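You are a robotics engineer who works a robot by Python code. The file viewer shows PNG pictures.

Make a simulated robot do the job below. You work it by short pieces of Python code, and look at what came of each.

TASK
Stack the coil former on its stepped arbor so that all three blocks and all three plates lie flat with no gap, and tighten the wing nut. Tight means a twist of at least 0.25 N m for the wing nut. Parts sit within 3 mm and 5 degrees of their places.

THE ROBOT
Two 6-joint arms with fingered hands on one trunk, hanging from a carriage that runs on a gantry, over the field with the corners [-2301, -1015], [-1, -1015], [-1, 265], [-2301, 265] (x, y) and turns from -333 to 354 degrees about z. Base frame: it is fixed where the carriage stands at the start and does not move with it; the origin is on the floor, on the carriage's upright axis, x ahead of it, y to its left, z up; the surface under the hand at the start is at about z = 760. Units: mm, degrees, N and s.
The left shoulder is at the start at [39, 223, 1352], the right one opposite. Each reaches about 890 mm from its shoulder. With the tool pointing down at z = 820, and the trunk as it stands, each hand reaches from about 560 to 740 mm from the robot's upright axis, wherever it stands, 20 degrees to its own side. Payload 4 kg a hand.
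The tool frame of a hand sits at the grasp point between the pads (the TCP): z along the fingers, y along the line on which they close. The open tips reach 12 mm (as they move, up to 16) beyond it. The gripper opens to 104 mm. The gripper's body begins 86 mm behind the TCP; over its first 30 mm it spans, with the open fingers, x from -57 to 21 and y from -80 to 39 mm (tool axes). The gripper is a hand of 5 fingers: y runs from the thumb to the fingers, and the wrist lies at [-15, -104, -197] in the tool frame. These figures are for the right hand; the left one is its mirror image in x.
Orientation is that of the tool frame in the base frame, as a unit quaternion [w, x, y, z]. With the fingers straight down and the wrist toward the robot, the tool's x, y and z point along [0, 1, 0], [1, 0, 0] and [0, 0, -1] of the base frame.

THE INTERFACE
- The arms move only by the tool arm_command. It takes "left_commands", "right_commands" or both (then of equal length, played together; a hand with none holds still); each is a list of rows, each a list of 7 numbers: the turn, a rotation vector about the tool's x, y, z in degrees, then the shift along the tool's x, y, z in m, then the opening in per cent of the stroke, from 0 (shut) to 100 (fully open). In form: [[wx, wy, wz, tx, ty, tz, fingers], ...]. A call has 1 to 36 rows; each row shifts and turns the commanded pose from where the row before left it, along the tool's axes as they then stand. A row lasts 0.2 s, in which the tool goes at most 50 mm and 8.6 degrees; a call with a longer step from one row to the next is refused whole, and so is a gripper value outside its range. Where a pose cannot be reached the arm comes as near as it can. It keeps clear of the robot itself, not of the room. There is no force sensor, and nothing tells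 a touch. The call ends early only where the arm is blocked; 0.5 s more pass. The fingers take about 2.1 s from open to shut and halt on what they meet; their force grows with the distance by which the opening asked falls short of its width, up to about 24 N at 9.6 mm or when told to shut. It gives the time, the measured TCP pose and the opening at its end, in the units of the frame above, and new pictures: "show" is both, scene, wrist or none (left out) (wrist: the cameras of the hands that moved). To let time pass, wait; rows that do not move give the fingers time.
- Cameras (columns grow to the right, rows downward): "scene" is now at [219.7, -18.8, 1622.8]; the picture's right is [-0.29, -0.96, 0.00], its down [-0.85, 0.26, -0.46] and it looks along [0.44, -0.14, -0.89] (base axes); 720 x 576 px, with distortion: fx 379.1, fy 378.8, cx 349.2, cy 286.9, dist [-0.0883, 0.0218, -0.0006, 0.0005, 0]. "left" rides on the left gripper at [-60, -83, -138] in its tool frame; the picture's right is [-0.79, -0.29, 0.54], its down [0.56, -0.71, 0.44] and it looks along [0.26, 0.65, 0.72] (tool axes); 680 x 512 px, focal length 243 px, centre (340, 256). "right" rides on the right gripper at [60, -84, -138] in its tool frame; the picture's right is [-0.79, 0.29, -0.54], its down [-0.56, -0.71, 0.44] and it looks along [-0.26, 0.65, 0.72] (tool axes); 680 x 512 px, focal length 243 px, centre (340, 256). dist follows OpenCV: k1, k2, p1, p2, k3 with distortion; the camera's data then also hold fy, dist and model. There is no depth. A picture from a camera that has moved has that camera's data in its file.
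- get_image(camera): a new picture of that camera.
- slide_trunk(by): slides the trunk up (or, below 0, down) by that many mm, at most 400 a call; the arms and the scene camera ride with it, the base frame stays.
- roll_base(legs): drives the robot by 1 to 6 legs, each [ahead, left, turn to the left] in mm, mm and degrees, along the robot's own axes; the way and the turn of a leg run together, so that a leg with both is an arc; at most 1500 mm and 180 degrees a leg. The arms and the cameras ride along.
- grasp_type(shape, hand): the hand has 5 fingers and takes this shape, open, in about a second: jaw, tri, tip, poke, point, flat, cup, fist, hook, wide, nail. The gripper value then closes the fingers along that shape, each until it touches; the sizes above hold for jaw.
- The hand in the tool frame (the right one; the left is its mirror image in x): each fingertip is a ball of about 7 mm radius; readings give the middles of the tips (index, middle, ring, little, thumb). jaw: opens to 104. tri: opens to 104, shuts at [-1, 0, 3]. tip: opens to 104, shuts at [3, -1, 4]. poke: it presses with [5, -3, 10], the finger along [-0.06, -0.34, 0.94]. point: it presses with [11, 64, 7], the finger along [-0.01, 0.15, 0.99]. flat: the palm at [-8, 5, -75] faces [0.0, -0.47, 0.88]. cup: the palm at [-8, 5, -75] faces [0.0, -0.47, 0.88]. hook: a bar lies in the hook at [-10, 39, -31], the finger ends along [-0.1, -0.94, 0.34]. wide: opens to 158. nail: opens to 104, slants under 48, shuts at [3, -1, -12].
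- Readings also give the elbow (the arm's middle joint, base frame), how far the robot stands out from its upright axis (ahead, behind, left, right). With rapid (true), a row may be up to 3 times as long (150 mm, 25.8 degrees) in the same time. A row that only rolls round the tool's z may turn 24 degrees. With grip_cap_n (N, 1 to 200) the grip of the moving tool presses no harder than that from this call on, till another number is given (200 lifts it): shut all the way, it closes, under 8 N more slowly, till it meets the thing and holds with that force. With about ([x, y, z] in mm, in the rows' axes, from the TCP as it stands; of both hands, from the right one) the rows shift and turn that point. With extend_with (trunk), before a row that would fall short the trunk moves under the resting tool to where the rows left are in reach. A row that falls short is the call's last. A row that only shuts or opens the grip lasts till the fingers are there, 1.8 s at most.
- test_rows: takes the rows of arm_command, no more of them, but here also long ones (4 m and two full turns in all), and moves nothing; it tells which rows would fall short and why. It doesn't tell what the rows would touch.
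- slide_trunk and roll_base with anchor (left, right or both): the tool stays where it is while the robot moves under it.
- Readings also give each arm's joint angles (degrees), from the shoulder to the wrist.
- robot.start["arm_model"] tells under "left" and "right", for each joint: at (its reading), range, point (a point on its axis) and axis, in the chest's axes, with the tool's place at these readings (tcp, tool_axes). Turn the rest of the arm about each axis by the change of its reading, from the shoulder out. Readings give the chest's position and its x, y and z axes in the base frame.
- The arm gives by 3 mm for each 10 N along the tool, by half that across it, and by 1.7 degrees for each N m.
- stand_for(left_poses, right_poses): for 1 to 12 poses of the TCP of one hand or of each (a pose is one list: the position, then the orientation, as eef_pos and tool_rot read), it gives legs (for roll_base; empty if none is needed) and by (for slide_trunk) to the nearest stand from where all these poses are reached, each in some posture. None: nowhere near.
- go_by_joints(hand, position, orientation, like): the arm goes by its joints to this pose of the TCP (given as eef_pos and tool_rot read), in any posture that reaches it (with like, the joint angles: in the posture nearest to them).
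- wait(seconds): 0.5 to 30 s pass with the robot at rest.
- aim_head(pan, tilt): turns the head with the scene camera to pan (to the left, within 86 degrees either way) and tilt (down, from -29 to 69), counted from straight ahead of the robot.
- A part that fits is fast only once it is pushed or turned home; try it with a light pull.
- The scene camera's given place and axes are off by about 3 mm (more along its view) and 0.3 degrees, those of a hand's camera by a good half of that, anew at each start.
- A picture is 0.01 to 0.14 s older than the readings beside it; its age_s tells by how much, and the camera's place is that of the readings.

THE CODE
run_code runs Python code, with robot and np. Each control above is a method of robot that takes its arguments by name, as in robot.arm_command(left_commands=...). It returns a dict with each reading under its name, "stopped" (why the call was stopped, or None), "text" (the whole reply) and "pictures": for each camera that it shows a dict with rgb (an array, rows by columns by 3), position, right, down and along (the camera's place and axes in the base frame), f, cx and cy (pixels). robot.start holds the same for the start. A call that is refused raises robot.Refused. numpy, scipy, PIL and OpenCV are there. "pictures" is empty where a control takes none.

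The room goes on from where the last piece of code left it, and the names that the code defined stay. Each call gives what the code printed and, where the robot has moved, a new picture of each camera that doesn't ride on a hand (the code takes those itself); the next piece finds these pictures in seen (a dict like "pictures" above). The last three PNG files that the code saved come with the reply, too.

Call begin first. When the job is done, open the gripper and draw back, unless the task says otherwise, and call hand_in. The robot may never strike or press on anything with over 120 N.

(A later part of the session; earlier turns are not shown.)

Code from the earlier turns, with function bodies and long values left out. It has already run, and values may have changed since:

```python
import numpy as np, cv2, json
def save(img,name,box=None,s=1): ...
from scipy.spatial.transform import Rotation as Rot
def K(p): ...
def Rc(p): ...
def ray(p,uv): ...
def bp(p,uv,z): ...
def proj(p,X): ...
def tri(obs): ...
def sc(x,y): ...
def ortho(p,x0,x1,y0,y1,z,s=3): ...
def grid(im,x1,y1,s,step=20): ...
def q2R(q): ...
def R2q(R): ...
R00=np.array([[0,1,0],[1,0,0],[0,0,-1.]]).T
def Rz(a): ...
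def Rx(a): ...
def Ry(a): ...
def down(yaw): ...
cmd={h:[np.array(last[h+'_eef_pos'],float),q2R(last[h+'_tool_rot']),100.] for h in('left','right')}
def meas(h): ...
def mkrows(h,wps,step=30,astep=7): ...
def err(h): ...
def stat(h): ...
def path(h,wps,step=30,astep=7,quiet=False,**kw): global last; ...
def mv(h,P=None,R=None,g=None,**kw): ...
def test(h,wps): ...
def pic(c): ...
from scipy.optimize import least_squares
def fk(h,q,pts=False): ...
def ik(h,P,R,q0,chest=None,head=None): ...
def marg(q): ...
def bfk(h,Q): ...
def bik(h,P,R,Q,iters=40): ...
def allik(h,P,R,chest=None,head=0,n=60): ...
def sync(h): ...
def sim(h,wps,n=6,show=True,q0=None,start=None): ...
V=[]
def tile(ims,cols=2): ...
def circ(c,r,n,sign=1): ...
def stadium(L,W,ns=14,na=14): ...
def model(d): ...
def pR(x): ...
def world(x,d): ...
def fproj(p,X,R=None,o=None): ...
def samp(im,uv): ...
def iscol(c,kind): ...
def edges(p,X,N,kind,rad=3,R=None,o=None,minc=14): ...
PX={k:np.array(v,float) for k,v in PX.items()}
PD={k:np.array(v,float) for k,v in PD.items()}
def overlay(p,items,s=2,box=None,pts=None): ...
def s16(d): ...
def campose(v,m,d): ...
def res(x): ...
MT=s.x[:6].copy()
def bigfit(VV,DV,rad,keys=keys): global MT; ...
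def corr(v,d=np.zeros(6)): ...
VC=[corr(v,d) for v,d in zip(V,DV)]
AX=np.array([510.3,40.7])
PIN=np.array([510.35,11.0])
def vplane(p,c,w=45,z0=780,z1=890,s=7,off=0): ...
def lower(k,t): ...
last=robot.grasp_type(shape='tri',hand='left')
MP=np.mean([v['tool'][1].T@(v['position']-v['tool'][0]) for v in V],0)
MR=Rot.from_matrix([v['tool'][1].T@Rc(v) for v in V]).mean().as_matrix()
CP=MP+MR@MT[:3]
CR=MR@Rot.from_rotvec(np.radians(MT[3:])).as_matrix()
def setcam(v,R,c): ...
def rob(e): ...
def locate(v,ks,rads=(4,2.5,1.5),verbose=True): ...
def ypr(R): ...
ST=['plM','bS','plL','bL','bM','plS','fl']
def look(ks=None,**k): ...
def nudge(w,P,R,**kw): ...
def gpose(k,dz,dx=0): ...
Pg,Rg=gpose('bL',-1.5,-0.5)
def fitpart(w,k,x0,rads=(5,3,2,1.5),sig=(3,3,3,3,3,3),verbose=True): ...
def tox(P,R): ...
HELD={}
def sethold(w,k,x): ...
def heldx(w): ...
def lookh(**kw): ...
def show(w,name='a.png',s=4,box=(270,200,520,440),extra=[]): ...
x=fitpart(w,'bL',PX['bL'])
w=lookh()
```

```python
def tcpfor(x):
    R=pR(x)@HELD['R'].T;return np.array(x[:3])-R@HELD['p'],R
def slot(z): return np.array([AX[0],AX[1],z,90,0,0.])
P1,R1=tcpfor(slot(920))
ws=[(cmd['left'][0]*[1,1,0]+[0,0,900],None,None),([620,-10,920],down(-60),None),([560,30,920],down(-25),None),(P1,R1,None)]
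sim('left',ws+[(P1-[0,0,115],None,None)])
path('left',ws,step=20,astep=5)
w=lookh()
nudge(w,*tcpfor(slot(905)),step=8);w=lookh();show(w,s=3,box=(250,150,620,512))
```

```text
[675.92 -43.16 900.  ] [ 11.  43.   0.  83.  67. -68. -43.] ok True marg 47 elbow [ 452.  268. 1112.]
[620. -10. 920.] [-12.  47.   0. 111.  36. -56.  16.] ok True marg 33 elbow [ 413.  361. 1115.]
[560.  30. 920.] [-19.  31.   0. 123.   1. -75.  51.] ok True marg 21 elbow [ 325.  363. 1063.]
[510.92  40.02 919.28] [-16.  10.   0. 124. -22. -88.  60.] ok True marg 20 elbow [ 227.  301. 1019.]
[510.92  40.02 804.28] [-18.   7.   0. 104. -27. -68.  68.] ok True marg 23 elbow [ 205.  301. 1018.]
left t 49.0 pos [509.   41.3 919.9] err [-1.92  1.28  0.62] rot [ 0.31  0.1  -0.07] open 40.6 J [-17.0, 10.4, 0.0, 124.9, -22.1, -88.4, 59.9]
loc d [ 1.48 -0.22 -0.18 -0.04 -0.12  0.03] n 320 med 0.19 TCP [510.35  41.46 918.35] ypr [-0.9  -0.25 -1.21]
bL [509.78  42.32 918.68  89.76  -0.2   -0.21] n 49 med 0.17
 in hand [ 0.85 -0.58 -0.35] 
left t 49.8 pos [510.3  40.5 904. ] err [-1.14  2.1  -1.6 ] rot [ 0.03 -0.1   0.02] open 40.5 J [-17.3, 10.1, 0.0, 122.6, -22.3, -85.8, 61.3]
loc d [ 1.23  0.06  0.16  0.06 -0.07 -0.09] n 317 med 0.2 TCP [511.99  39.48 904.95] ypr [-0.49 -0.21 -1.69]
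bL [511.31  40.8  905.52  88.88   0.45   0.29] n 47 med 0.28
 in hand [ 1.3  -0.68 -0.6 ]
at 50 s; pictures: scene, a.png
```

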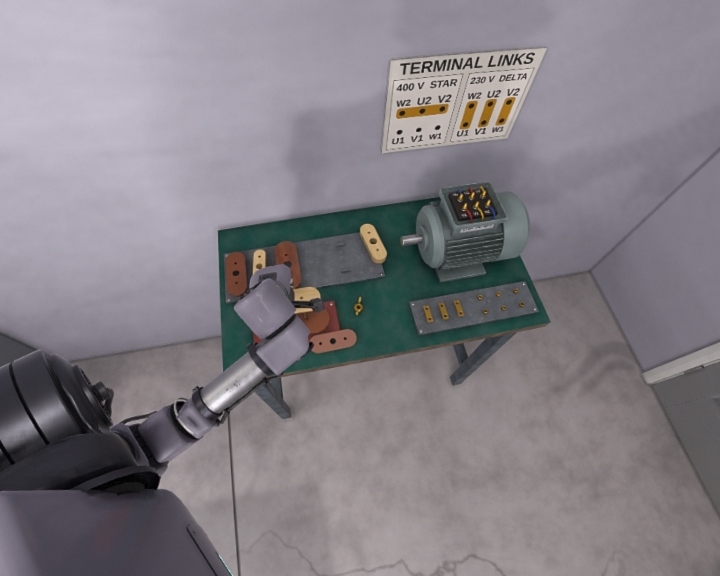

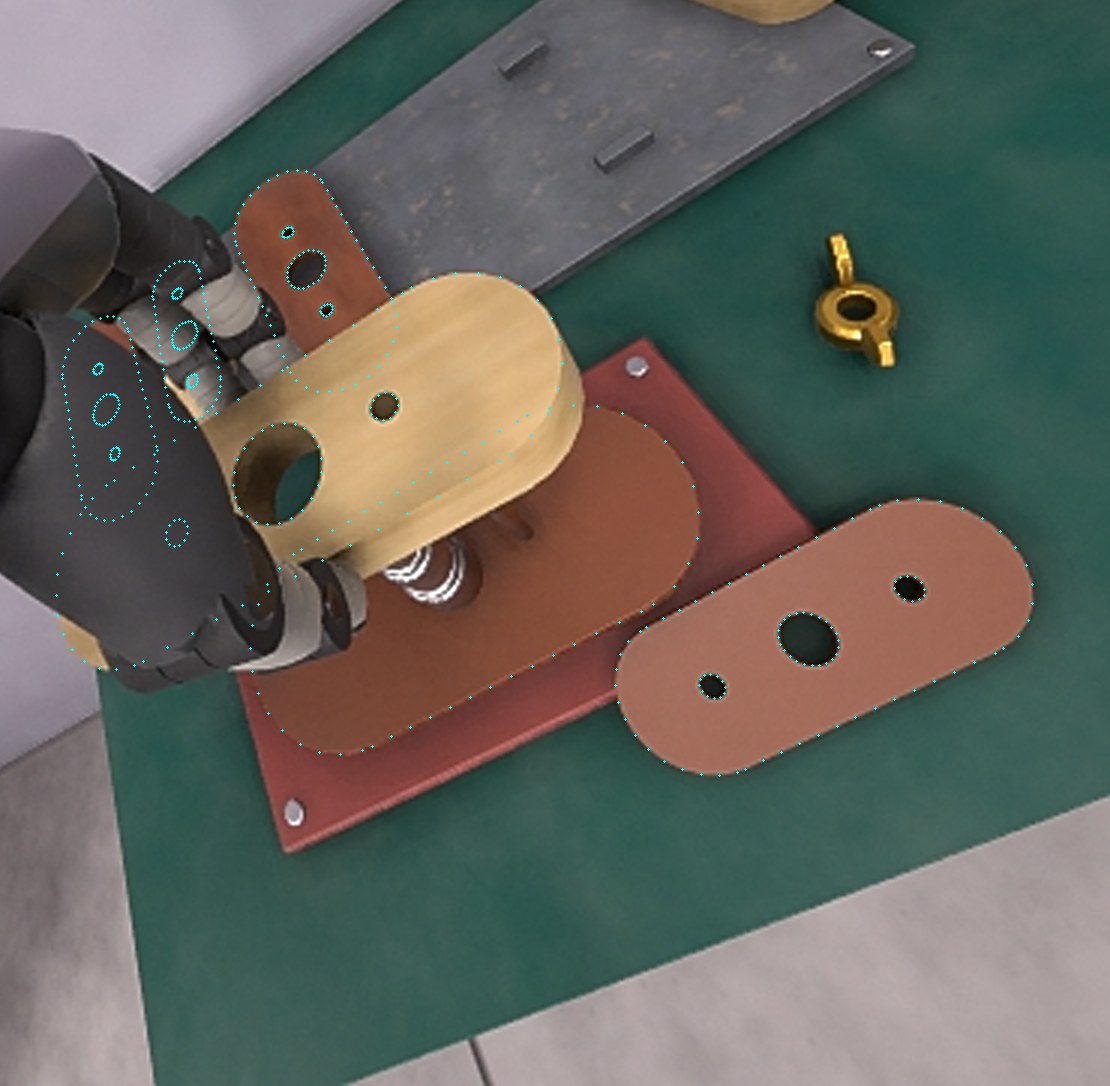

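```python
TH={}
def world2(x,k,T=None):
    T=TH[k] if T is None else T
    P,N=model(PD[k]);Ps,Ns=stadium(*PD[k][:2]);P=np.vstack([P,Ps-[0,0,T]]);N=np.vstack([N,Ns]);R=pR(x)
    return P@R.T+x[:3],N@R.T
def edges2(w,x,k,rad,T=None):
    X,N=world2(x,k,T);ok,u,n=edges(w,X,N,k[0],rad,minc=8 if k[0]=='b' else 14)
    v=w['position']-X;v/=np.linalg.norm(v,axis=1)[:,None];f=(v*N).sum(1);m=len(X)-56
    ok[m:]&=f[m:]>0.15
    if k[0]!='b': ok[m:]=False
    return ok,u,n
def iscol(c,kind):
    r,g,b=c[...,0],c[...,1]+1e-3,c[...,2]+1e-3
    if kind=='b': return (r>95)&(r/b>1.3)&(r/g<1.36)
    return (r>60)&(r/g>1.33)&(r/b>1.4)
for k in('bL','bM','bS'):
    T=19.5
    for rad in(2.5,1.5):
        E=[(v,)+edges2(v,PX[k],k,rad,T) for v in VC]
        s=least_squares(lambda t:np.concatenate([rob(((fproj(v,world2(PX[k],k,t[0])[0][ok])-u[ok])*n[ok]).sum(1)/.5) for v,ok,u,n in E]),[T]);T=s.x[0]
    print(k,T);TH[k]=T
for k in('plL','plM','plS','fl'):TH[k]=3.5
def fitpart(w,k,x0,rads=(4,2.5,1.5,1.5),sig=(3,3,3,3,3,3),verbose=True):
    x=np.array(x0,float);R=Rc(w)
    for rad in rads:
        ok,u,n=edges2(w,x,k,rad)
        s=least_squares(lambda y:np.r_[(y-x0)/np.array(sig),rob(((fproj(w,world2(y,k)[0][ok],R)-u[ok])*n[ok]).sum(1)/.5)],x);x=s.x
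    if verbose:print(k,x,'n',ok.sum(),'med',np.median(np.abs(s.fun[6:])).round(2),'sd',np.sqrt(np.diag(np.linalg.inv(s.jac.T@s.jac)))*.4)
    return x
w=lookh();w=lookh()
```

```text
bL 19.48094427519398
bM 19.602198666072475
bS 19.607046743986473
loc d [ 1.23  0.07  0.16  0.06 -0.07 -0.09] n 316 med 0.2 TCP [511.98  39.48 904.96] ypr [-0.49 -0.21 -1.69]
bL [511.27  40.79 905.74  88.65   0.61   0.58] n 78 med 0.33 sd [0.06 0.04 0.09 0.07 0.11 0.14]
 in hand [ 1.28 -0.72 -0.82] 
loc d [ 1.24  0.07  0.16  0.06 -0.07 -0.09] n 317 med 0.2 TCP [511.99  39.48 904.95] ypr [-0.49 -0.21 -1.69]
bL [511.27  40.79 905.75  88.66   0.62   0.62] n 78 med 0.35 sd [0.05 0.04 0.09 0.07 0.11 0.14]
 in hand [ 1.28 -0.73 -0.84]
at 50 s; pictures: none, as the robot has not moved
```

```python
def show(w,name='a.png',s=4,box=(260,200,520,440),extra=[],st=True):
    it=([world(PX[k],PD[k])[0] for k in ST] if st else [])+list(extra)
    if 'x' in w: it.append(world2(w['x'],HELD['k'])[0])
    save(overlay(w,it,s,box),name)
show(w,s=5,box=(260,220,470,390),st=False);print(last['left_fingertips'])
```

```text
[[-8.4, 27.7, 4.1], [9.3, 28.0, 4.4], [27.8, -4.5, -65.0], [43.2, -6.7, -70.9], [0.8, -30.7, 3.0]]
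at 50 s; pictures: a.png
```

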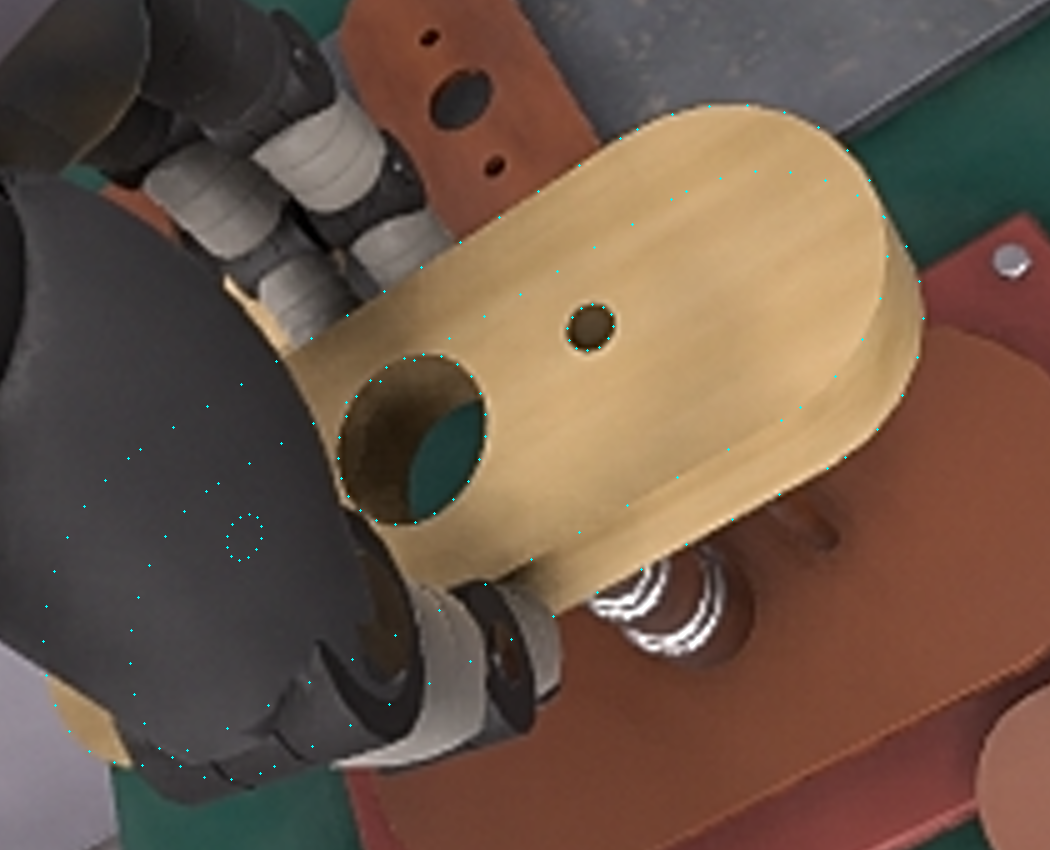

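```python
def holes(w):
    x=w['x'];R=pR(x);T=TH[HELD['k']]
    c=x[:3]-T*R[:,2];p=c-29.7*R[:,0]
    print('  underside z %.1f  centre err'%c[2],c[:2]-AX,'pin err',p[:2]-PIN,'tilt',x[4:]);return c[:2]-AX,p[:2]-PIN
def align(z,tol=0.4,n=4,step=5):
    global w
    for i in range(n):
        nudge(w,*tcpfor(slot(z)),step=step,quiet=True);w=lookh();a,b=holes(w)
        if max(np.linalg.norm(a),np.linalg.norm(b))<tol and abs(w['x'][2]-z)<1.5 and np.abs(w['x'][4:]).max()<0.8: return True
    return False
print(align(893,n=1),align(886.5));show(w)
```

```text
loc d [ 0.94 -0.36 -0.33 -0.01 -0.   -0.01] n 319 med 0.19 TCP [511.06  39.04 891.98] ypr [ 0.49 -0.76 -0.98]
bL [510.21  40.07 892.91  90.07  -0.29  -0.31] n 76 med 0.35 sd [0.05 0.04 0.08 0.07 0.1  0.16]
 in hand [ 1.02 -0.83 -0.96] 
  underside z 873.4  centre err [ 0.01 -0.53] pin err [-0.   -0.53] tilt [-0.29 -0.31]
loc d [ 1.87 -0.1  -0.43  0.02 -0.05  0.15] n 321 med 0.2 TCP [511.09  40.19 885.92] ypr [ 0.48 -0.8  -0.9 ]
bL [510.29  41.23 886.77  90.    -0.2   -0.25] n 78 med 0.37 sd [0.05 0.04 0.09 0.07 0.11 0.14]
 in hand [ 1.03 -0.77 -0.88] 
  underside z 867.3  centre err [0.07 0.6 ] pin err [0.02 0.6 ] tilt [-0.2  -0.25]
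loc d [ 0.35 -0.17  0.44 -0.05 -0.05  0.02] n 320 med 0.19 TCP [510.82  39.96 885.43] ypr [ 0.46 -0.27 -1.27]
bL [509.86  40.32 886.12  91.75   0.24   0.1 ] n 76 med 0.39 sd [0.05 0.04 0.09 0.07 0.1  0.15]
 in hand [ 0.35 -0.96 -0.71] 
  underside z 866.6  centre err [-0.48 -0.46] pin err [ 0.38 -0.45] tilt [0.24 0.1 ]
loc d [ 0.95 -0.7  -1.13 -0.08  0.05 -0.03] n 317 med 0.19 TCP [511.42  40.9  886.68] ypr [-1.02 -0.2  -0.84]
bL [510.47  41.28 887.36  90.25  -0.18   0.08] n 75 med 0.36 sd [0.05 0.04 0.09 0.07 0.1  0.15]
 in hand [ 0.35 -0.95 -0.68] 
  underside z 867.9  centre err [0.14 0.64] pin err [0.22 0.64] tilt [-0.18  0.08]
loc d [ 0.82  0.06  0.1  -0.02  0.02 -0.02] n 325 med 0.19 TCP [510.61  39.58 884.89] ypr [-1.53 -0.26 -1.26]
bL [509.67  40.38 885.73  88.88   0.03   0.49] n 79 med 0.36 sd [0.05 0.04 0.09 0.07 0.1  0.14]
 in hand [ 0.75 -0.95 -0.86] 
  underside z 866.2  centre err [-0.8  -0.33] pin err [-1.43 -0.33] tilt [0.03 0.49]
False False
at 53 s; pictures: scene, a.png
```

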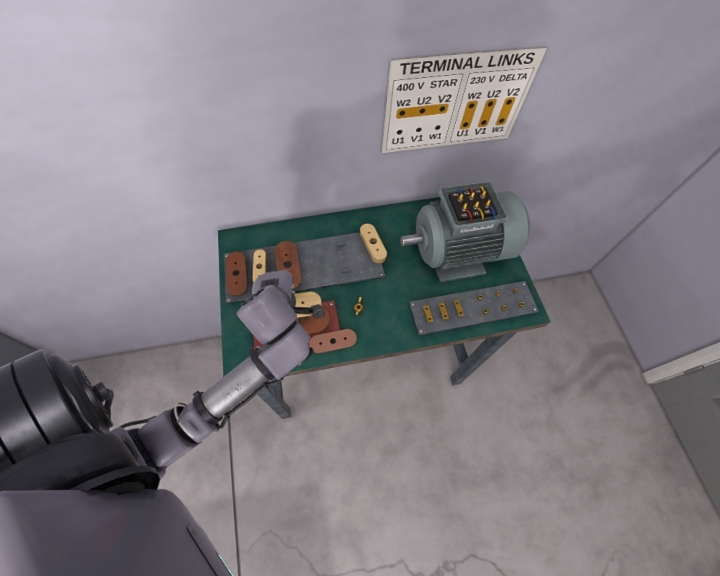

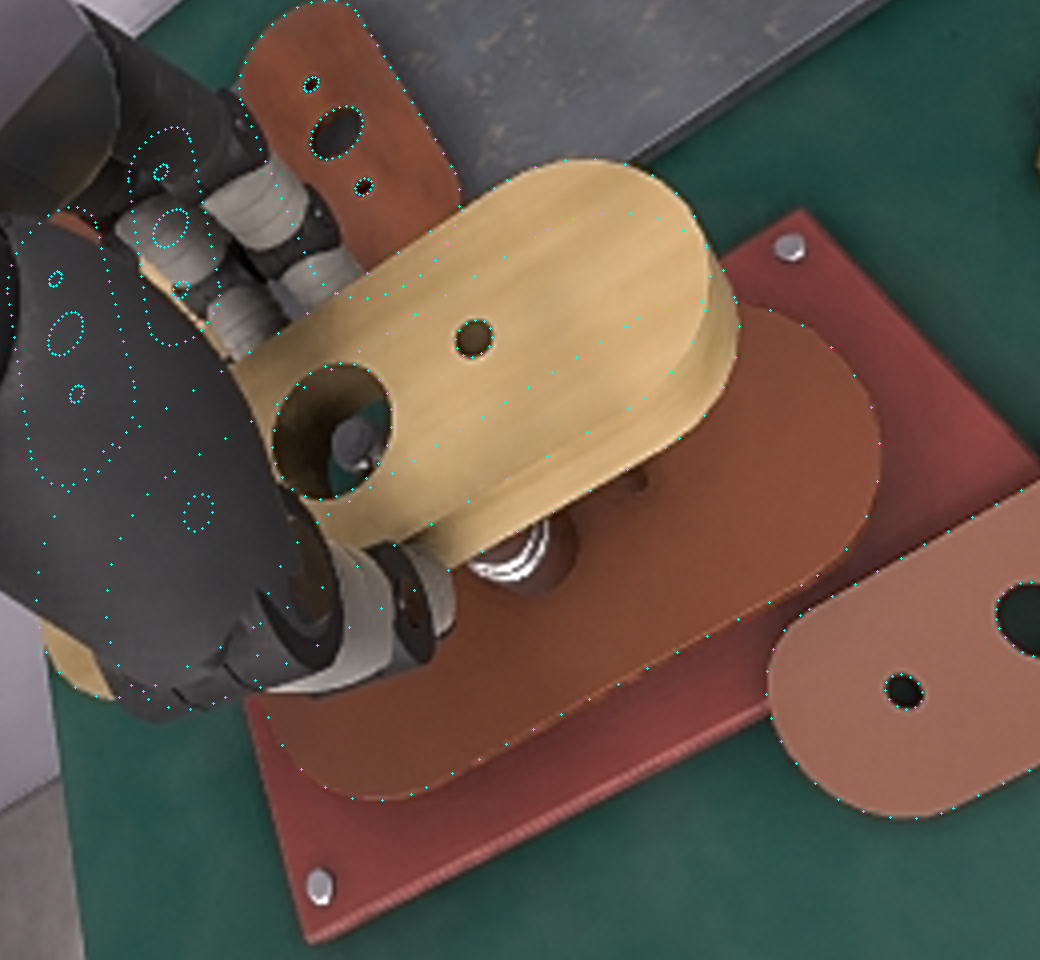

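```python
def nudge(w,P,R,gain=1,**kw):
    dP=np.array(P)-w['P'];dP[:2]*=gain;rv=Rot.from_matrix(R@w['R'].T).as_rotvec()*gain
    return mv('left',cmd['left'][0]+dP,Rot.from_rotvec(rv).as_matrix()@cmd['left'][1],**kw)
def lookh(**kw):
    w=look(verbose=False);k=HELD['k'];x=fitpart(w,k,heldx(w),verbose=False,**kw)
    HELD.update(p=w['R'].T@(x[:3]-w['P']),R=w['R'].T@pR(x));w['x']=x
    print(k,x,'inhand',HELD['p'],Rot.from_matrix(R00@HELD['R']).as_euler('ZYX',degrees=True),'cmd-seen',cmd['left'][0]-w['P']);return w
def align(z,tol=0.7,n=4,step=5,gain=.6):
    global w
    for i in range(n):
        nudge(w,*tcpfor(slot(z)),gain=gain,step=step,quiet=True);w=lookh();a,b=holes(w)
        if max(np.linalg.norm(a),np.linalg.norm(b))<tol and abs(w['x'][2]-z)<1.5 and np.abs(w['x'][4:]).max()<0.8: return True
    return False
if align(886):
    for i in range(2):
        mv('left',cmd['left'][0]-[0,0,4],step=2,quiet=True);w=lookh();holes(w)
show(w)
```

```text
bL [510.65  40.39 886.34  89.7    0.2    0.16] inhand [ 0.75 -0.96 -0.92] [90.37 -1.24  0.72] cmd-seen [-0.36 -1.2   0.52]
  underside z 866.9  centre err [ 0.29 -0.37] pin err [ 0.08 -0.37] tilt [0.2  0.16]
bL [510.52  39.96 883.36  89.77   0.27   0.02] inhand [ 0.76 -0.95 -0.85] [90.32 -1.13  0.63] cmd-seen [-0.22 -0.77 -0.57]
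  underside z 863.9  centre err [ 0.21 -0.83] pin err [ 0.05 -0.83] tilt [0.27 0.02]
bL [510.38  40.34 877.97  89.59   0.36   0.04] inhand [ 0.81 -0.95 -0.89] [90.17 -1.07  0.61] cmd-seen [-0.08 -1.09  0.85]
  underside z 858.5  centre err [ 0.07 -0.48] pin err [-0.19 -0.48] tilt [0.36 0.04]
at 55 s; pictures: scene, a.png
```

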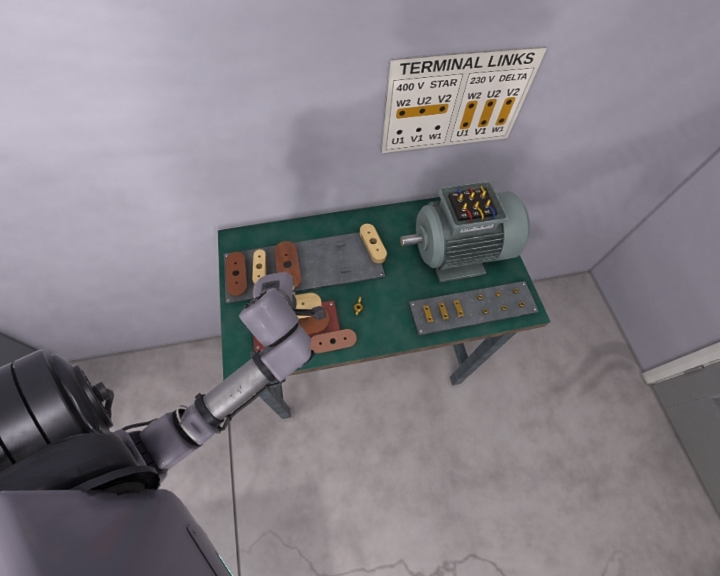

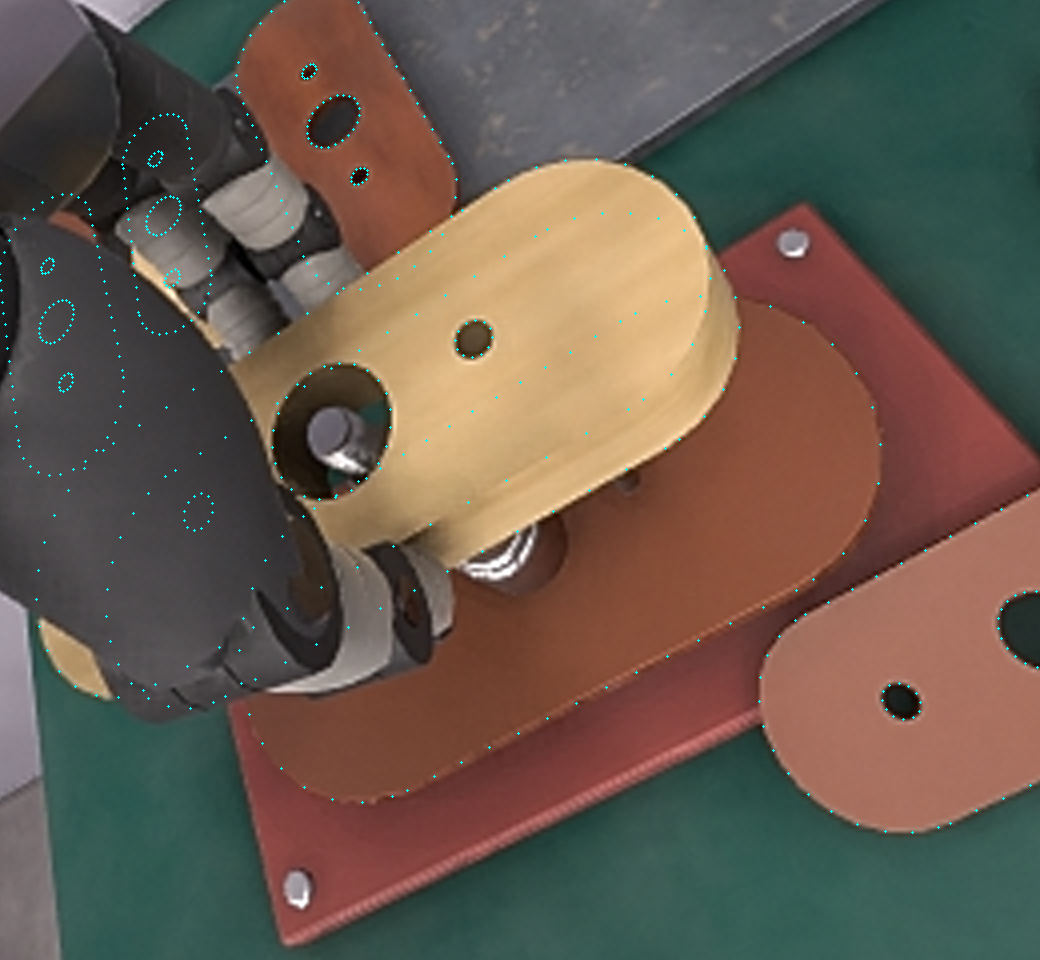

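```python
def descend(zend,dz=6,gain=.4,lim=2.0):
    global w
    p0=HELD['p'].copy()
    while w['x'][2]>zend+0.8:
        z=max(zend,w['x'][2]-dz);zb=w['x'][2]
        nudge(w,*tcpfor(slot(z)),gain=gain,step=3,quiet=True);w=lookh();holes(w)
        if np.abs(w['x'][4:]).max()>lim or abs(HELD['p'][2]-p0[2])>1.5 or (zb-w['x'][2])<0.3*(zb-z)-.3: print('resist');return False
    return True
print(descend(822));show(w)
```

```text
bL [511.02  41.17 872.31  89.5    0.05  -0.07] inhand [ 0.91 -1.05 -0.89] [90.04 -0.86  0.59] cmd-seen [-0.85 -1.68  0.52]
  underside z 852.8  centre err [0.74 0.45] pin err [0.43 0.45] tilt [ 0.05 -0.07]
bL [509.99  40.45 865.74  91.24  -0.16   0.26] inhand [ 0.17 -1.15 -0.72] [91.79 -1.12  0.87] cmd-seen [-0.2  -1.89  0.92]
  underside z 846.3  centre err [-0.4 -0.2] pin err [ 0.19 -0.19] tilt [-0.16  0.26]
bL [509.62  40.02 859.73  90.24   0.07  -0.04] inhand [ 0.79 -1.06 -0.53] [90.77 -0.84  0.66] cmd-seen [ 0.39 -0.75  0.74]
  underside z 840.2  centre err [-0.66 -0.7 ] pin err [-0.59 -0.7 ] tilt [ 0.07 -0.04]
bL [510.44  40.07 853.86  89.62  -0.26   0.01] inhand [ 0.68 -1.13 -0.69] [90.67 -1.19  0.68] cmd-seen [-0.24 -0.64  0.77]
  underside z 834.4  centre err [ 0.14 -0.54] pin err [-0.11 -0.54] tilt [-0.26  0.01]
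bL [510.56  41.35 847.53  89.58   0.26   0.11] inhand [ 0.79 -1.12 -0.53] [90.68 -0.73  0.73] cmd-seen [-0.38 -1.55  0.94]
  underside z 828.1  centre err [0.22 0.57] pin err [-0.05  0.57] tilt [0.26 0.11]
bL [510.37  40.05 842.49  89.99  -0.23  -0.02] inhand [ 0.67 -1.19 -0.79] [90.55 -1.14  0.65] cmd-seen [-0.38 -0.63  0.24]
  underside z 823.0  centre err [ 0.08 -0.57] pin err [ 0.02 -0.57] tilt [-0.23 -0.02]
bL [510.45  40.67 836.5   89.95  -0.2    0.06] inhand [ 0.68 -1.17 -0.78] [90.52 -1.12  0.7 ] cmd-seen [-0.47 -0.99  0.22]
  underside z 817.0  centre err [0.13 0.04] pin err [0.06 0.04] tilt [-0.2   0.06]
bL [510.47  40.62 830.27  89.97  -0.16   0.04] inhand [ 0.72 -1.21 -0.78] [90.53 -1.08  0.68] cmd-seen [-0.58 -0.89  0.45]
  underside z 810.8  centre err [ 0.15 -0.02] pin err [ 0.08 -0.02] tilt [-0.16  0.04]
bL [510.4   40.44 824.62  90.03   0.21  -0.16] inhand [ 0.7  -1.2  -0.73] [90.59 -1.11  0.75] cmd-seen [-0.58 -0.7   0.05]
  underside z 805.1  centre err [ 0.15 -0.33] pin err [ 0.12 -0.33] tilt [ 0.21 -0.16]
bL [510.55  40.79 821.56  90.02   0.18  -0.06] inhand [ 0.75 -1.31 -0.75] [90.57 -1.08  0.77] cmd-seen [-0.88 -0.88  0.5 ]
  underside z 802.1  centre err [0.27 0.03] pin err [0.23 0.03] tilt [ 0.18 -0.06]
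True
at 64 s; pictures: scene, a.png
```

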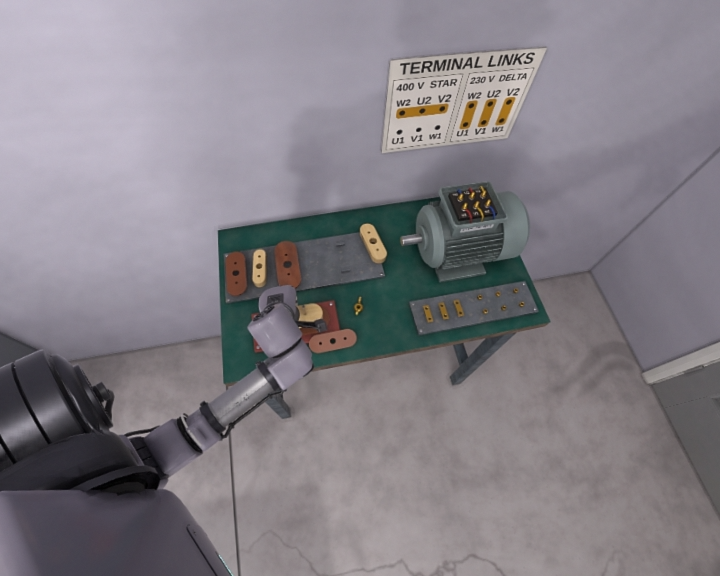

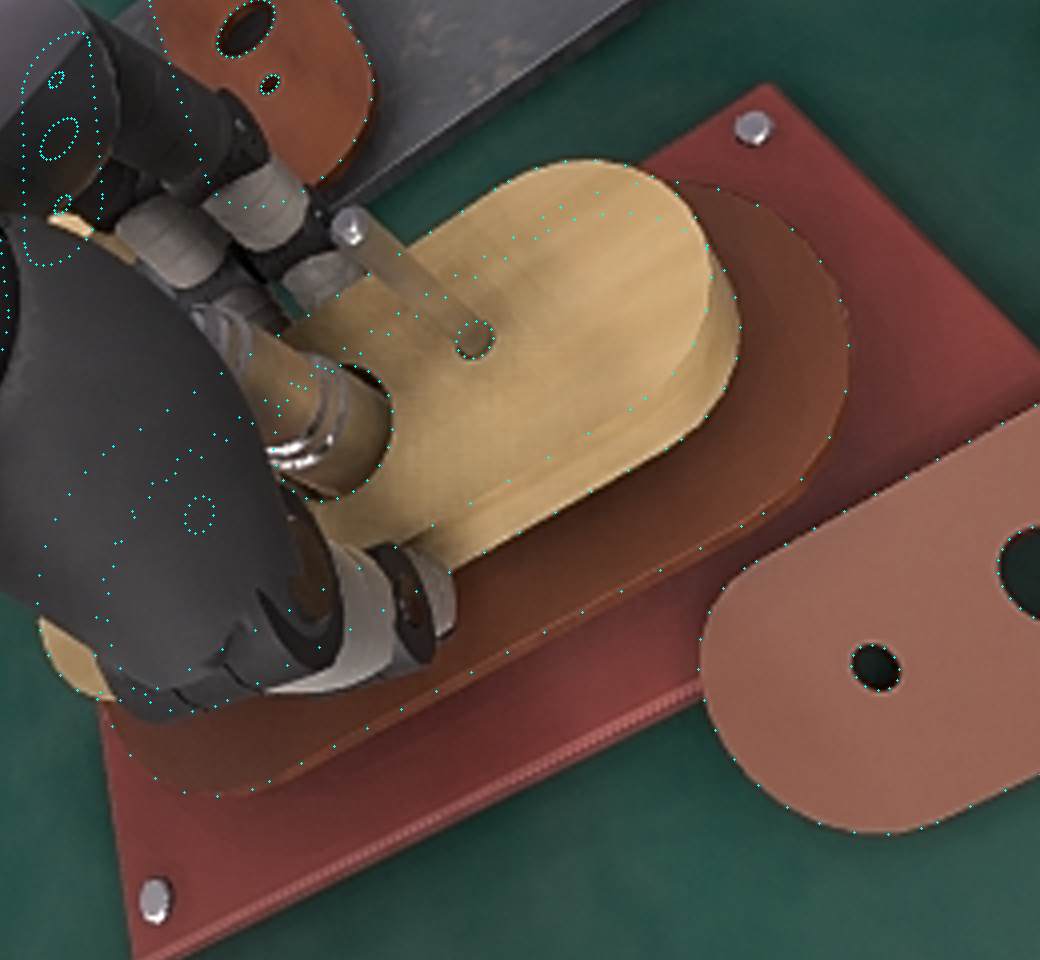

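```python
print(descend(810,dz=3));show(w);print(last['left_fingertips'])
```

```text
bL [510.51  40.74 819.48  90.04   0.16  -0.06] inhand [ 0.7  -1.22 -0.71] [90.61 -1.1   0.75] cmd-seen [-0.84 -0.92 -0.46]
  underside z 800.0  centre err [ 0.23 -0.01] pin err [ 0.19 -0.01] tilt [ 0.16 -0.06]
bL [510.25  40.84 816.71  90.03   0.25  -0.05] inhand [ 0.71 -1.22 -0.73] [90.6  -1.09  0.79] cmd-seen [-0.66 -1.03 -0.67]
  underside z 797.2  centre err [-0.03  0.06] pin err [-0.07  0.06] tilt [ 0.25 -0.05]
bL [510.01  40.91 813.52  90.04   0.22  -0.21] inhand [ 0.72 -1.26 -0.74] [90.61 -1.07  0.61] cmd-seen [-0.45 -1.14 -0.48]
  underside z 794.0  centre err [-0.22  0.13] pin err [-0.26  0.13] tilt [ 0.22 -0.21]
bL [510.06  41.03 809.98  90.13   0.27  -0.03] inhand [ 0.87 -1.11 -0.45] [90.68 -0.54  0.95] cmd-seen [-0.24 -1.21 -0.23]
  underside z 790.5  centre err [-0.23  0.24] pin err [-0.21  0.24] tilt [ 0.27 -0.03]
True
[[-8.4, 27.7, 4.1], [10.4, 27.3, 3.9], [27.8, -4.5, -65.0], [43.2, -6.7, -70.9], [-0.3, -30.1, 3.9]]
at 67 s; pictures: scene, a.png
```

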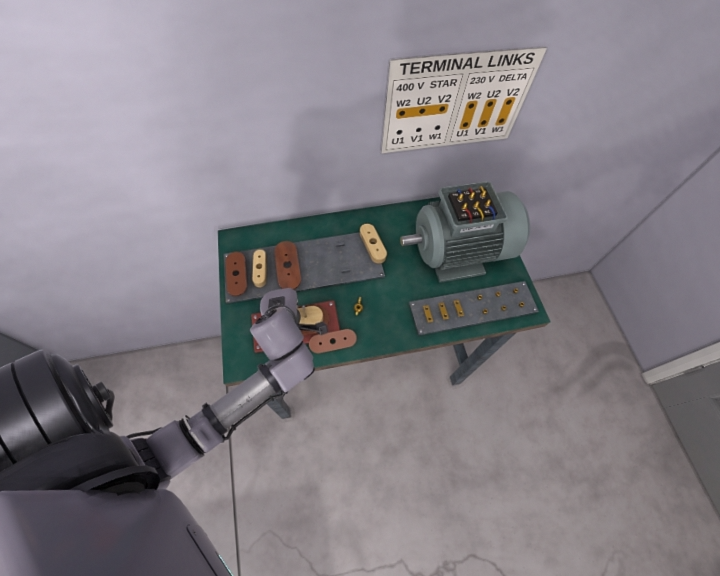

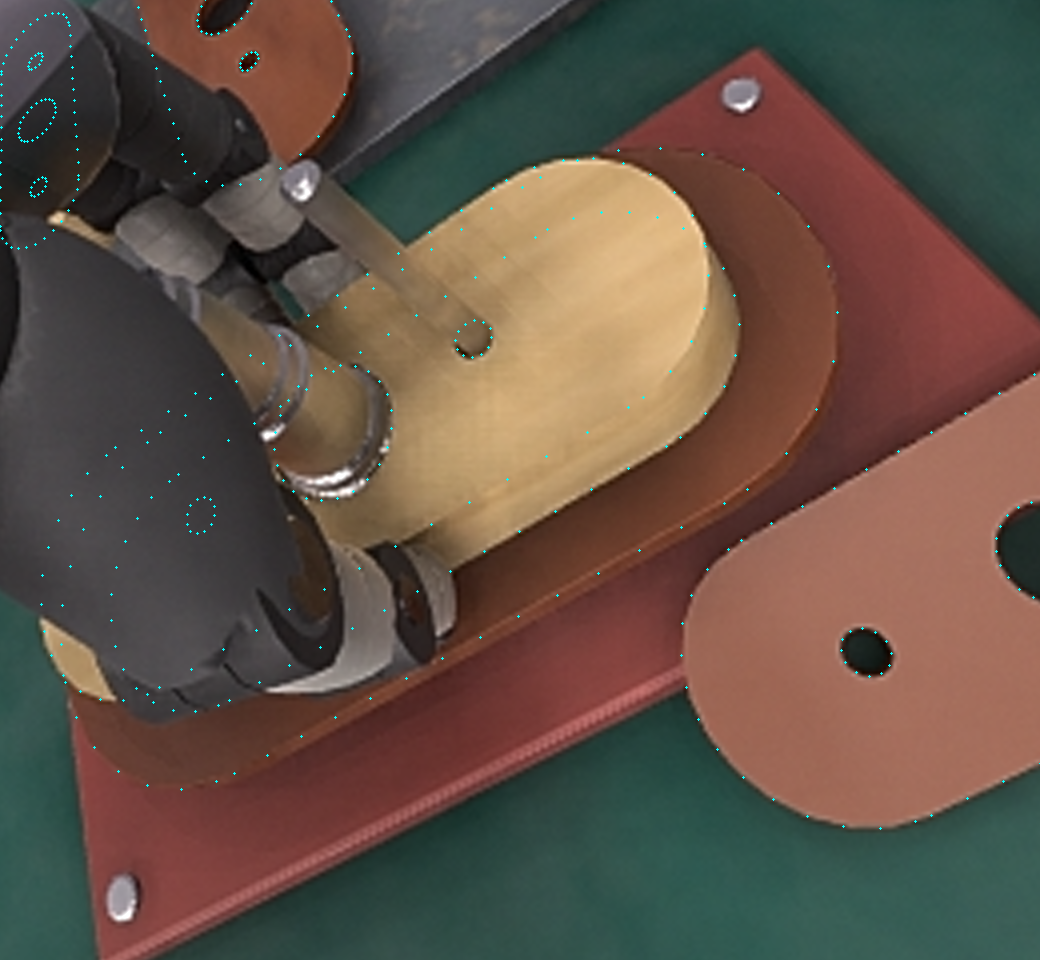

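```python
mv('left',g=64);w=look();PX['bL']=fitpart(w,'bL',slot(809.7))
mv('left',cmd['left'][0]*[1,1,0]+[0,0,910],step=15);w=look();PX['bL']=fitpart(w,'bL',PX['bL'])
Pg,Rg=gpose('plL',1.7,-0.5)
path('left',[([560,40,915],down(-25),None),([625,40,900],down(-60),None),(Pg+[0,0,70],Rg,None)],step=25,astep=6)
w=look();print(fitpart(w,'plL',PX['plL']),PX['plL'])
nudge(w,Pg+[0,0,25],Rg,step=15);w=look();print(fitpart(w,'plL',PX['plL']));show(w)
```

```text
left t 68.9 pos [509.9  40.6 808.1] err [-1.04  1.66 -1.23] rot [ 0.32 -0.44 -0.08] open 67.9 J [-18.6, 6.7, 0.0, 104.9, -28.2, -68.5, 68.1]
loc d [ 0.45  0.42  1.77 -0.05 -0.07  0.05] n 307 med 0.2 TCP [511.57  40.27 808.69] ypr [-0.57 -0.99 -0.8 ]
bL [510.17  40.89 809.87  90.19  -0.07   0.09] n 65 med 0.37 sd [0.05 0.04 0.1  0.08 0.11 0.15]
left t 70.7 pos [510.5  40.1 909.9] err [-0.44  1.16 -0.1 ] rot [ 0.32 -0.44 -0.08] open 67.7 J [-16.9, 9.1, 0.0, 122.9, -24.1, -86.5, 60.0]
loc d [ 0.62  0.38 -0.89  0.05  0.02  0.01] n 365 med 0.2 TCP [511.47  39.39 909.89] ypr [-0.54 -0.89 -0.79]
bL [510.15  40.86 810.77  90.11  -0.38   0.52] n 96 med 0.35 sd [0.07 0.05 0.2  0.1  0.28 0.19]
left t 74.6 pos [677.6  40.3 850.5] err [-1.05  0.77 -0.19] rot [ 0.11 -0.    0.05] open 67.7 J [-3.6, 51.6, 0.0, 83.1, 78.3, -54.0, -46.9]
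loc d [ 0.69  0.11  0.04 -0.06 -0.12 -0.09] n 352 med 0.2 TCP [677.46  40.23 851.16] ypr [-90.02   0.13   0.11]
plL [679.23  39.47 778.8   -0.22   0.26  -0.22] n 79 med 0.3 sd [0.06 0.09 0.23 0.14 0.3  0.3 ]
[679.23  39.47 778.8   -0.22   0.26  -0.22] [679.15  39.53 778.99  -0.05  -0.13  -0.2 ]
left t 75.8 pos [680.6  40.6 806.2] err [0.75 1.77 0.98] rot [ 0.36 -0.11 -0.27] open 67.7 J [1.4, 45.2, 0.0, 73.2, 76.4, -55.2, -55.8]
loc d [-0.06  0.09  1.58 -0.1  -0.11 -0.02] n 325 med 0.19 TCP [679.37  40.62 806.79] ypr [-90.45   0.16   0.14]
plL [679.21  39.68 779.17   0.24  -0.61   0.02] n 69 med 0.24 sd [0.05 0.1  0.18 0.18 0.28 0.19]
[679.21  39.68 779.17   0.24  -0.61   0.02]
at 76 s; pictures: scene, a.png
```

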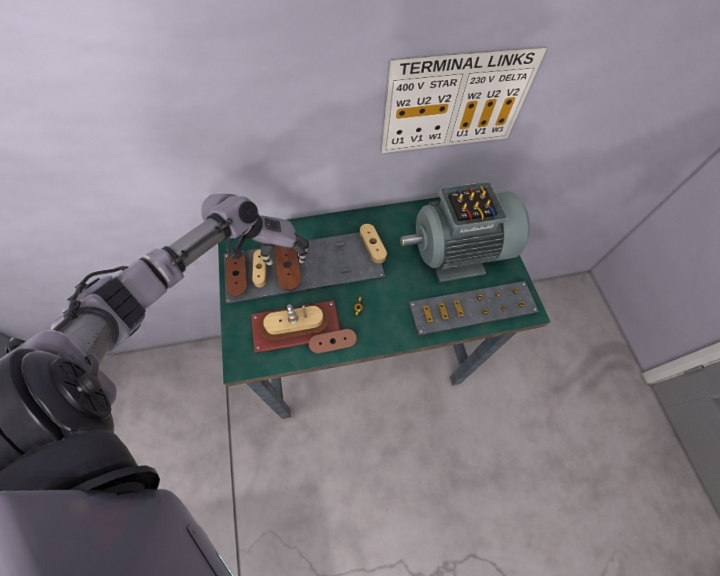

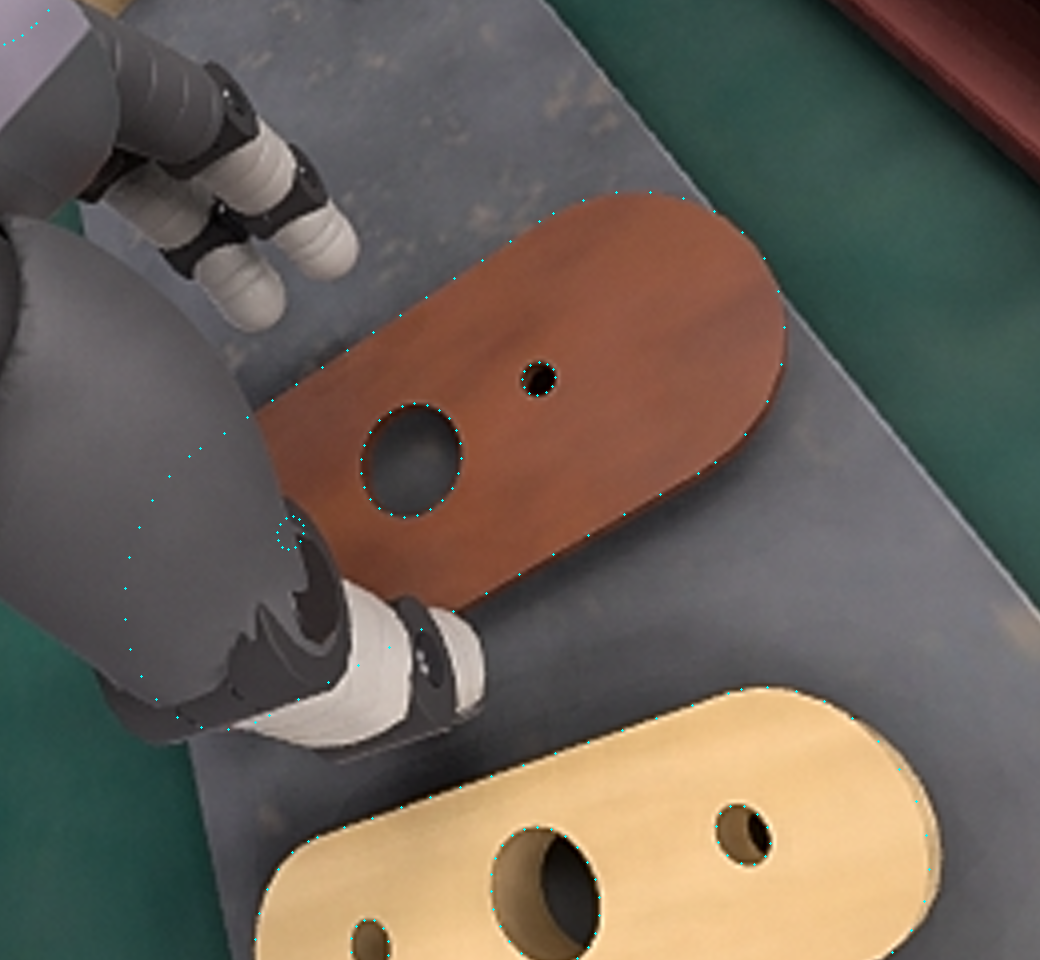

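```python
def reach(P,R,tol=0.8,n=3,gain=.7,step=5):
    global w
    for i in range(n):
        nudge(w,P,R,gain=gain,step=step,quiet=True);w=look()
        if np.linalg.norm(w['P']-P)<tol:break
reach(Pg+[0,0,11],Rg,tol=1.2);reach(Pg,Rg);print(Pg,last['left_fingertips']);show(w)
```

```text
loc d [ 0.04  0.67  1.53 -0.1  -0.2  -0.05] n 302 med 0.22 TCP [678.88  39.71 790.84] ypr [-89.95   0.15   0.13]
loc d [-0.58  0.29  1.74 -0.08 -0.14 -0.08] n 303 med 0.21 TCP [678.    39.42 781.59] ypr [-89.95   0.1    0.2 ]
loc d [-0.13 -0.46  1.3  -0.1  -0.12 -0.11] n 305 med 0.19 TCP [679.18  39.52 781.08] ypr [-89.99  -0.48  -0.31]
[678.65  39.53 780.69] [[-8.4, 39.6, 4.4], [10.1, 39.9, 4.4], [26.1, -6.6, -56.6], [41.5, -10.2, -62.3], [0.4, -40.9, 2.9]]
at 78 s; pictures: scene, a.png
```

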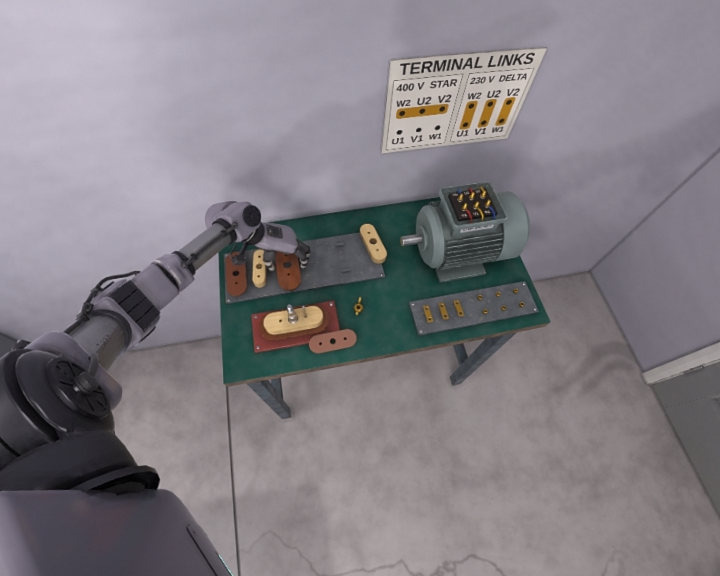

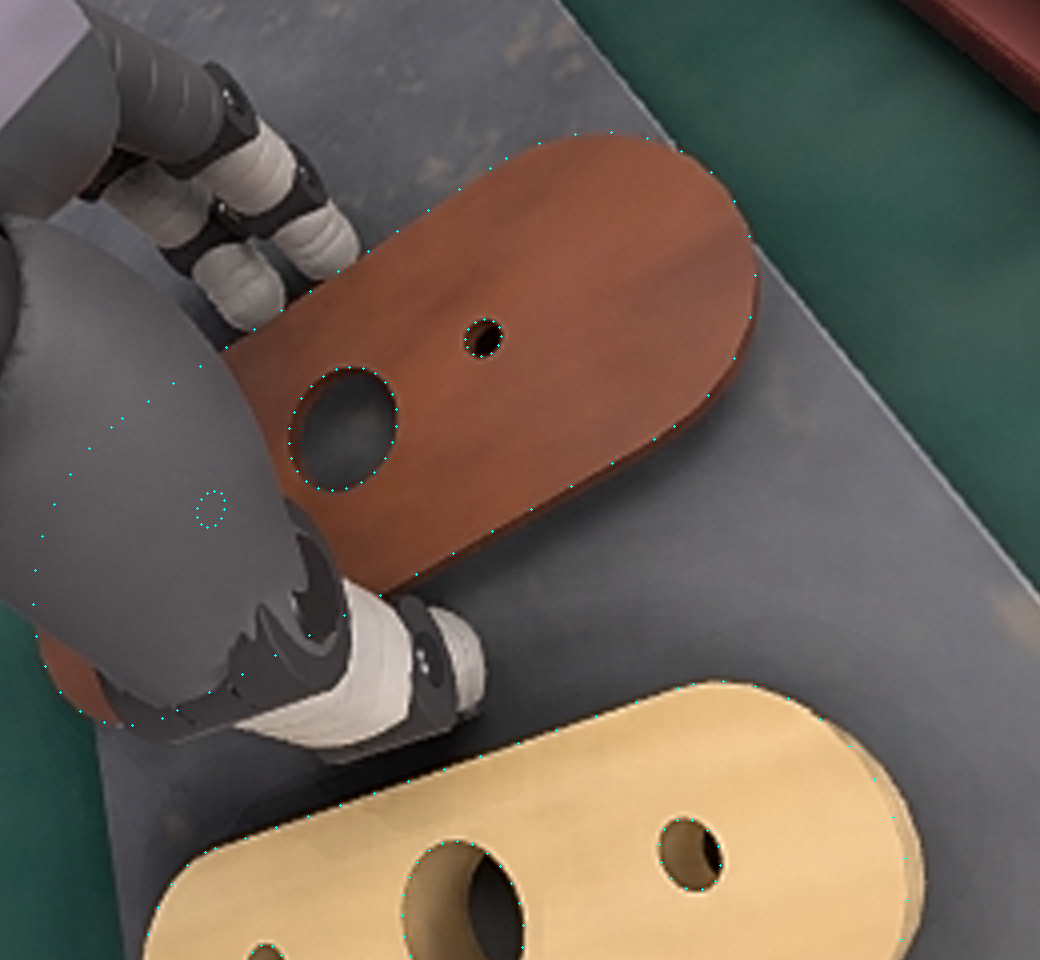

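```python
ST.remove('plL');ST.append('bL')
mv('left',cmd['left'][0]-[0,0,0.8],quiet=True)
mv('left',g=0,grip_cap_n=12);print(last['left_fingertips'])
w=look();x=fitpart(w,'plL',PX['plL']);sethold(w,'plL',x)
mv('left',cmd['left'][0]+[0,0,6],step=3);w=lookh()
mv('left',cmd['left'][0]+[0,0,20],step=8);w=lookh();print(last['left_fingertips']);show(w)
```

```text
left t 79.4 pos [680.4  39.3 780.4] err [0.76 1.3  2.14] rot [ 0.07 -0.09 -0.08] open 60.0 J [4.9, 42.0, 0.0, 66.0, 76.4, -55.0, -61.2]
[[-9.2, 33.0, 3.6], [9.9, 35.2, 4.5], [26.1, -6.6, -56.6], [41.5, -10.2, -62.3], [0.2, -39.9, 2.9]]
loc d [ 0.47  0.1   1.83 -0.1  -0.21 -0.06] n 280 med 0.23 TCP [680.14  39.73 780.94] ypr [-89.94  -0.23  -0.32]
plL [679.69  42.04 778.88  -0.47  -0.06   0.08] n 70 med 0.38 sd [0.04 0.07 0.12 0.09 0.12 0.17]
 in hand [-0.44 -2.32  2.05] 
left t 80.3 pos [678.8  39.5 785.4] err [-0.84  1.5   1.14] rot [ 0.07  0.02 -0.08] open 52.6 J [4.1, 42.6, 0.0, 67.7, 76.4, -55.0, -59.9]
plL [678.54  42.02 783.24  -0.71  -1.98   0.39] inhand [-0.08 -2.8   2.35] [89.24 -2.36  0.67] cmd-seen [ 1.01 -1.23 -1.34]
left t 81.3 pos [678.4  40.6 805.2] err [-1.24  2.6   0.94] rot [ 0.07 -0.09 -0.08] open 51.5 J [1.9, 44.9, 0.0, 72.3, 76.9, -55.1, -56.0]
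plL [678.99  42.73 802.33  -0.41  -2.57   1.09] inhand [-0.38 -3.22  2.46] [89.52 -2.95  1.32] cmd-seen [ 0.25 -1.52 -0.54]
[[-8.7, 31.0, 3.8], [10.6, 30.8, 4.0], [27.2, -4.3, -65.0], [42.8, -7.6, -70.0], [-0.8, -38.1, 2.4]]
at 81 s; pictures: scene, a.png
```

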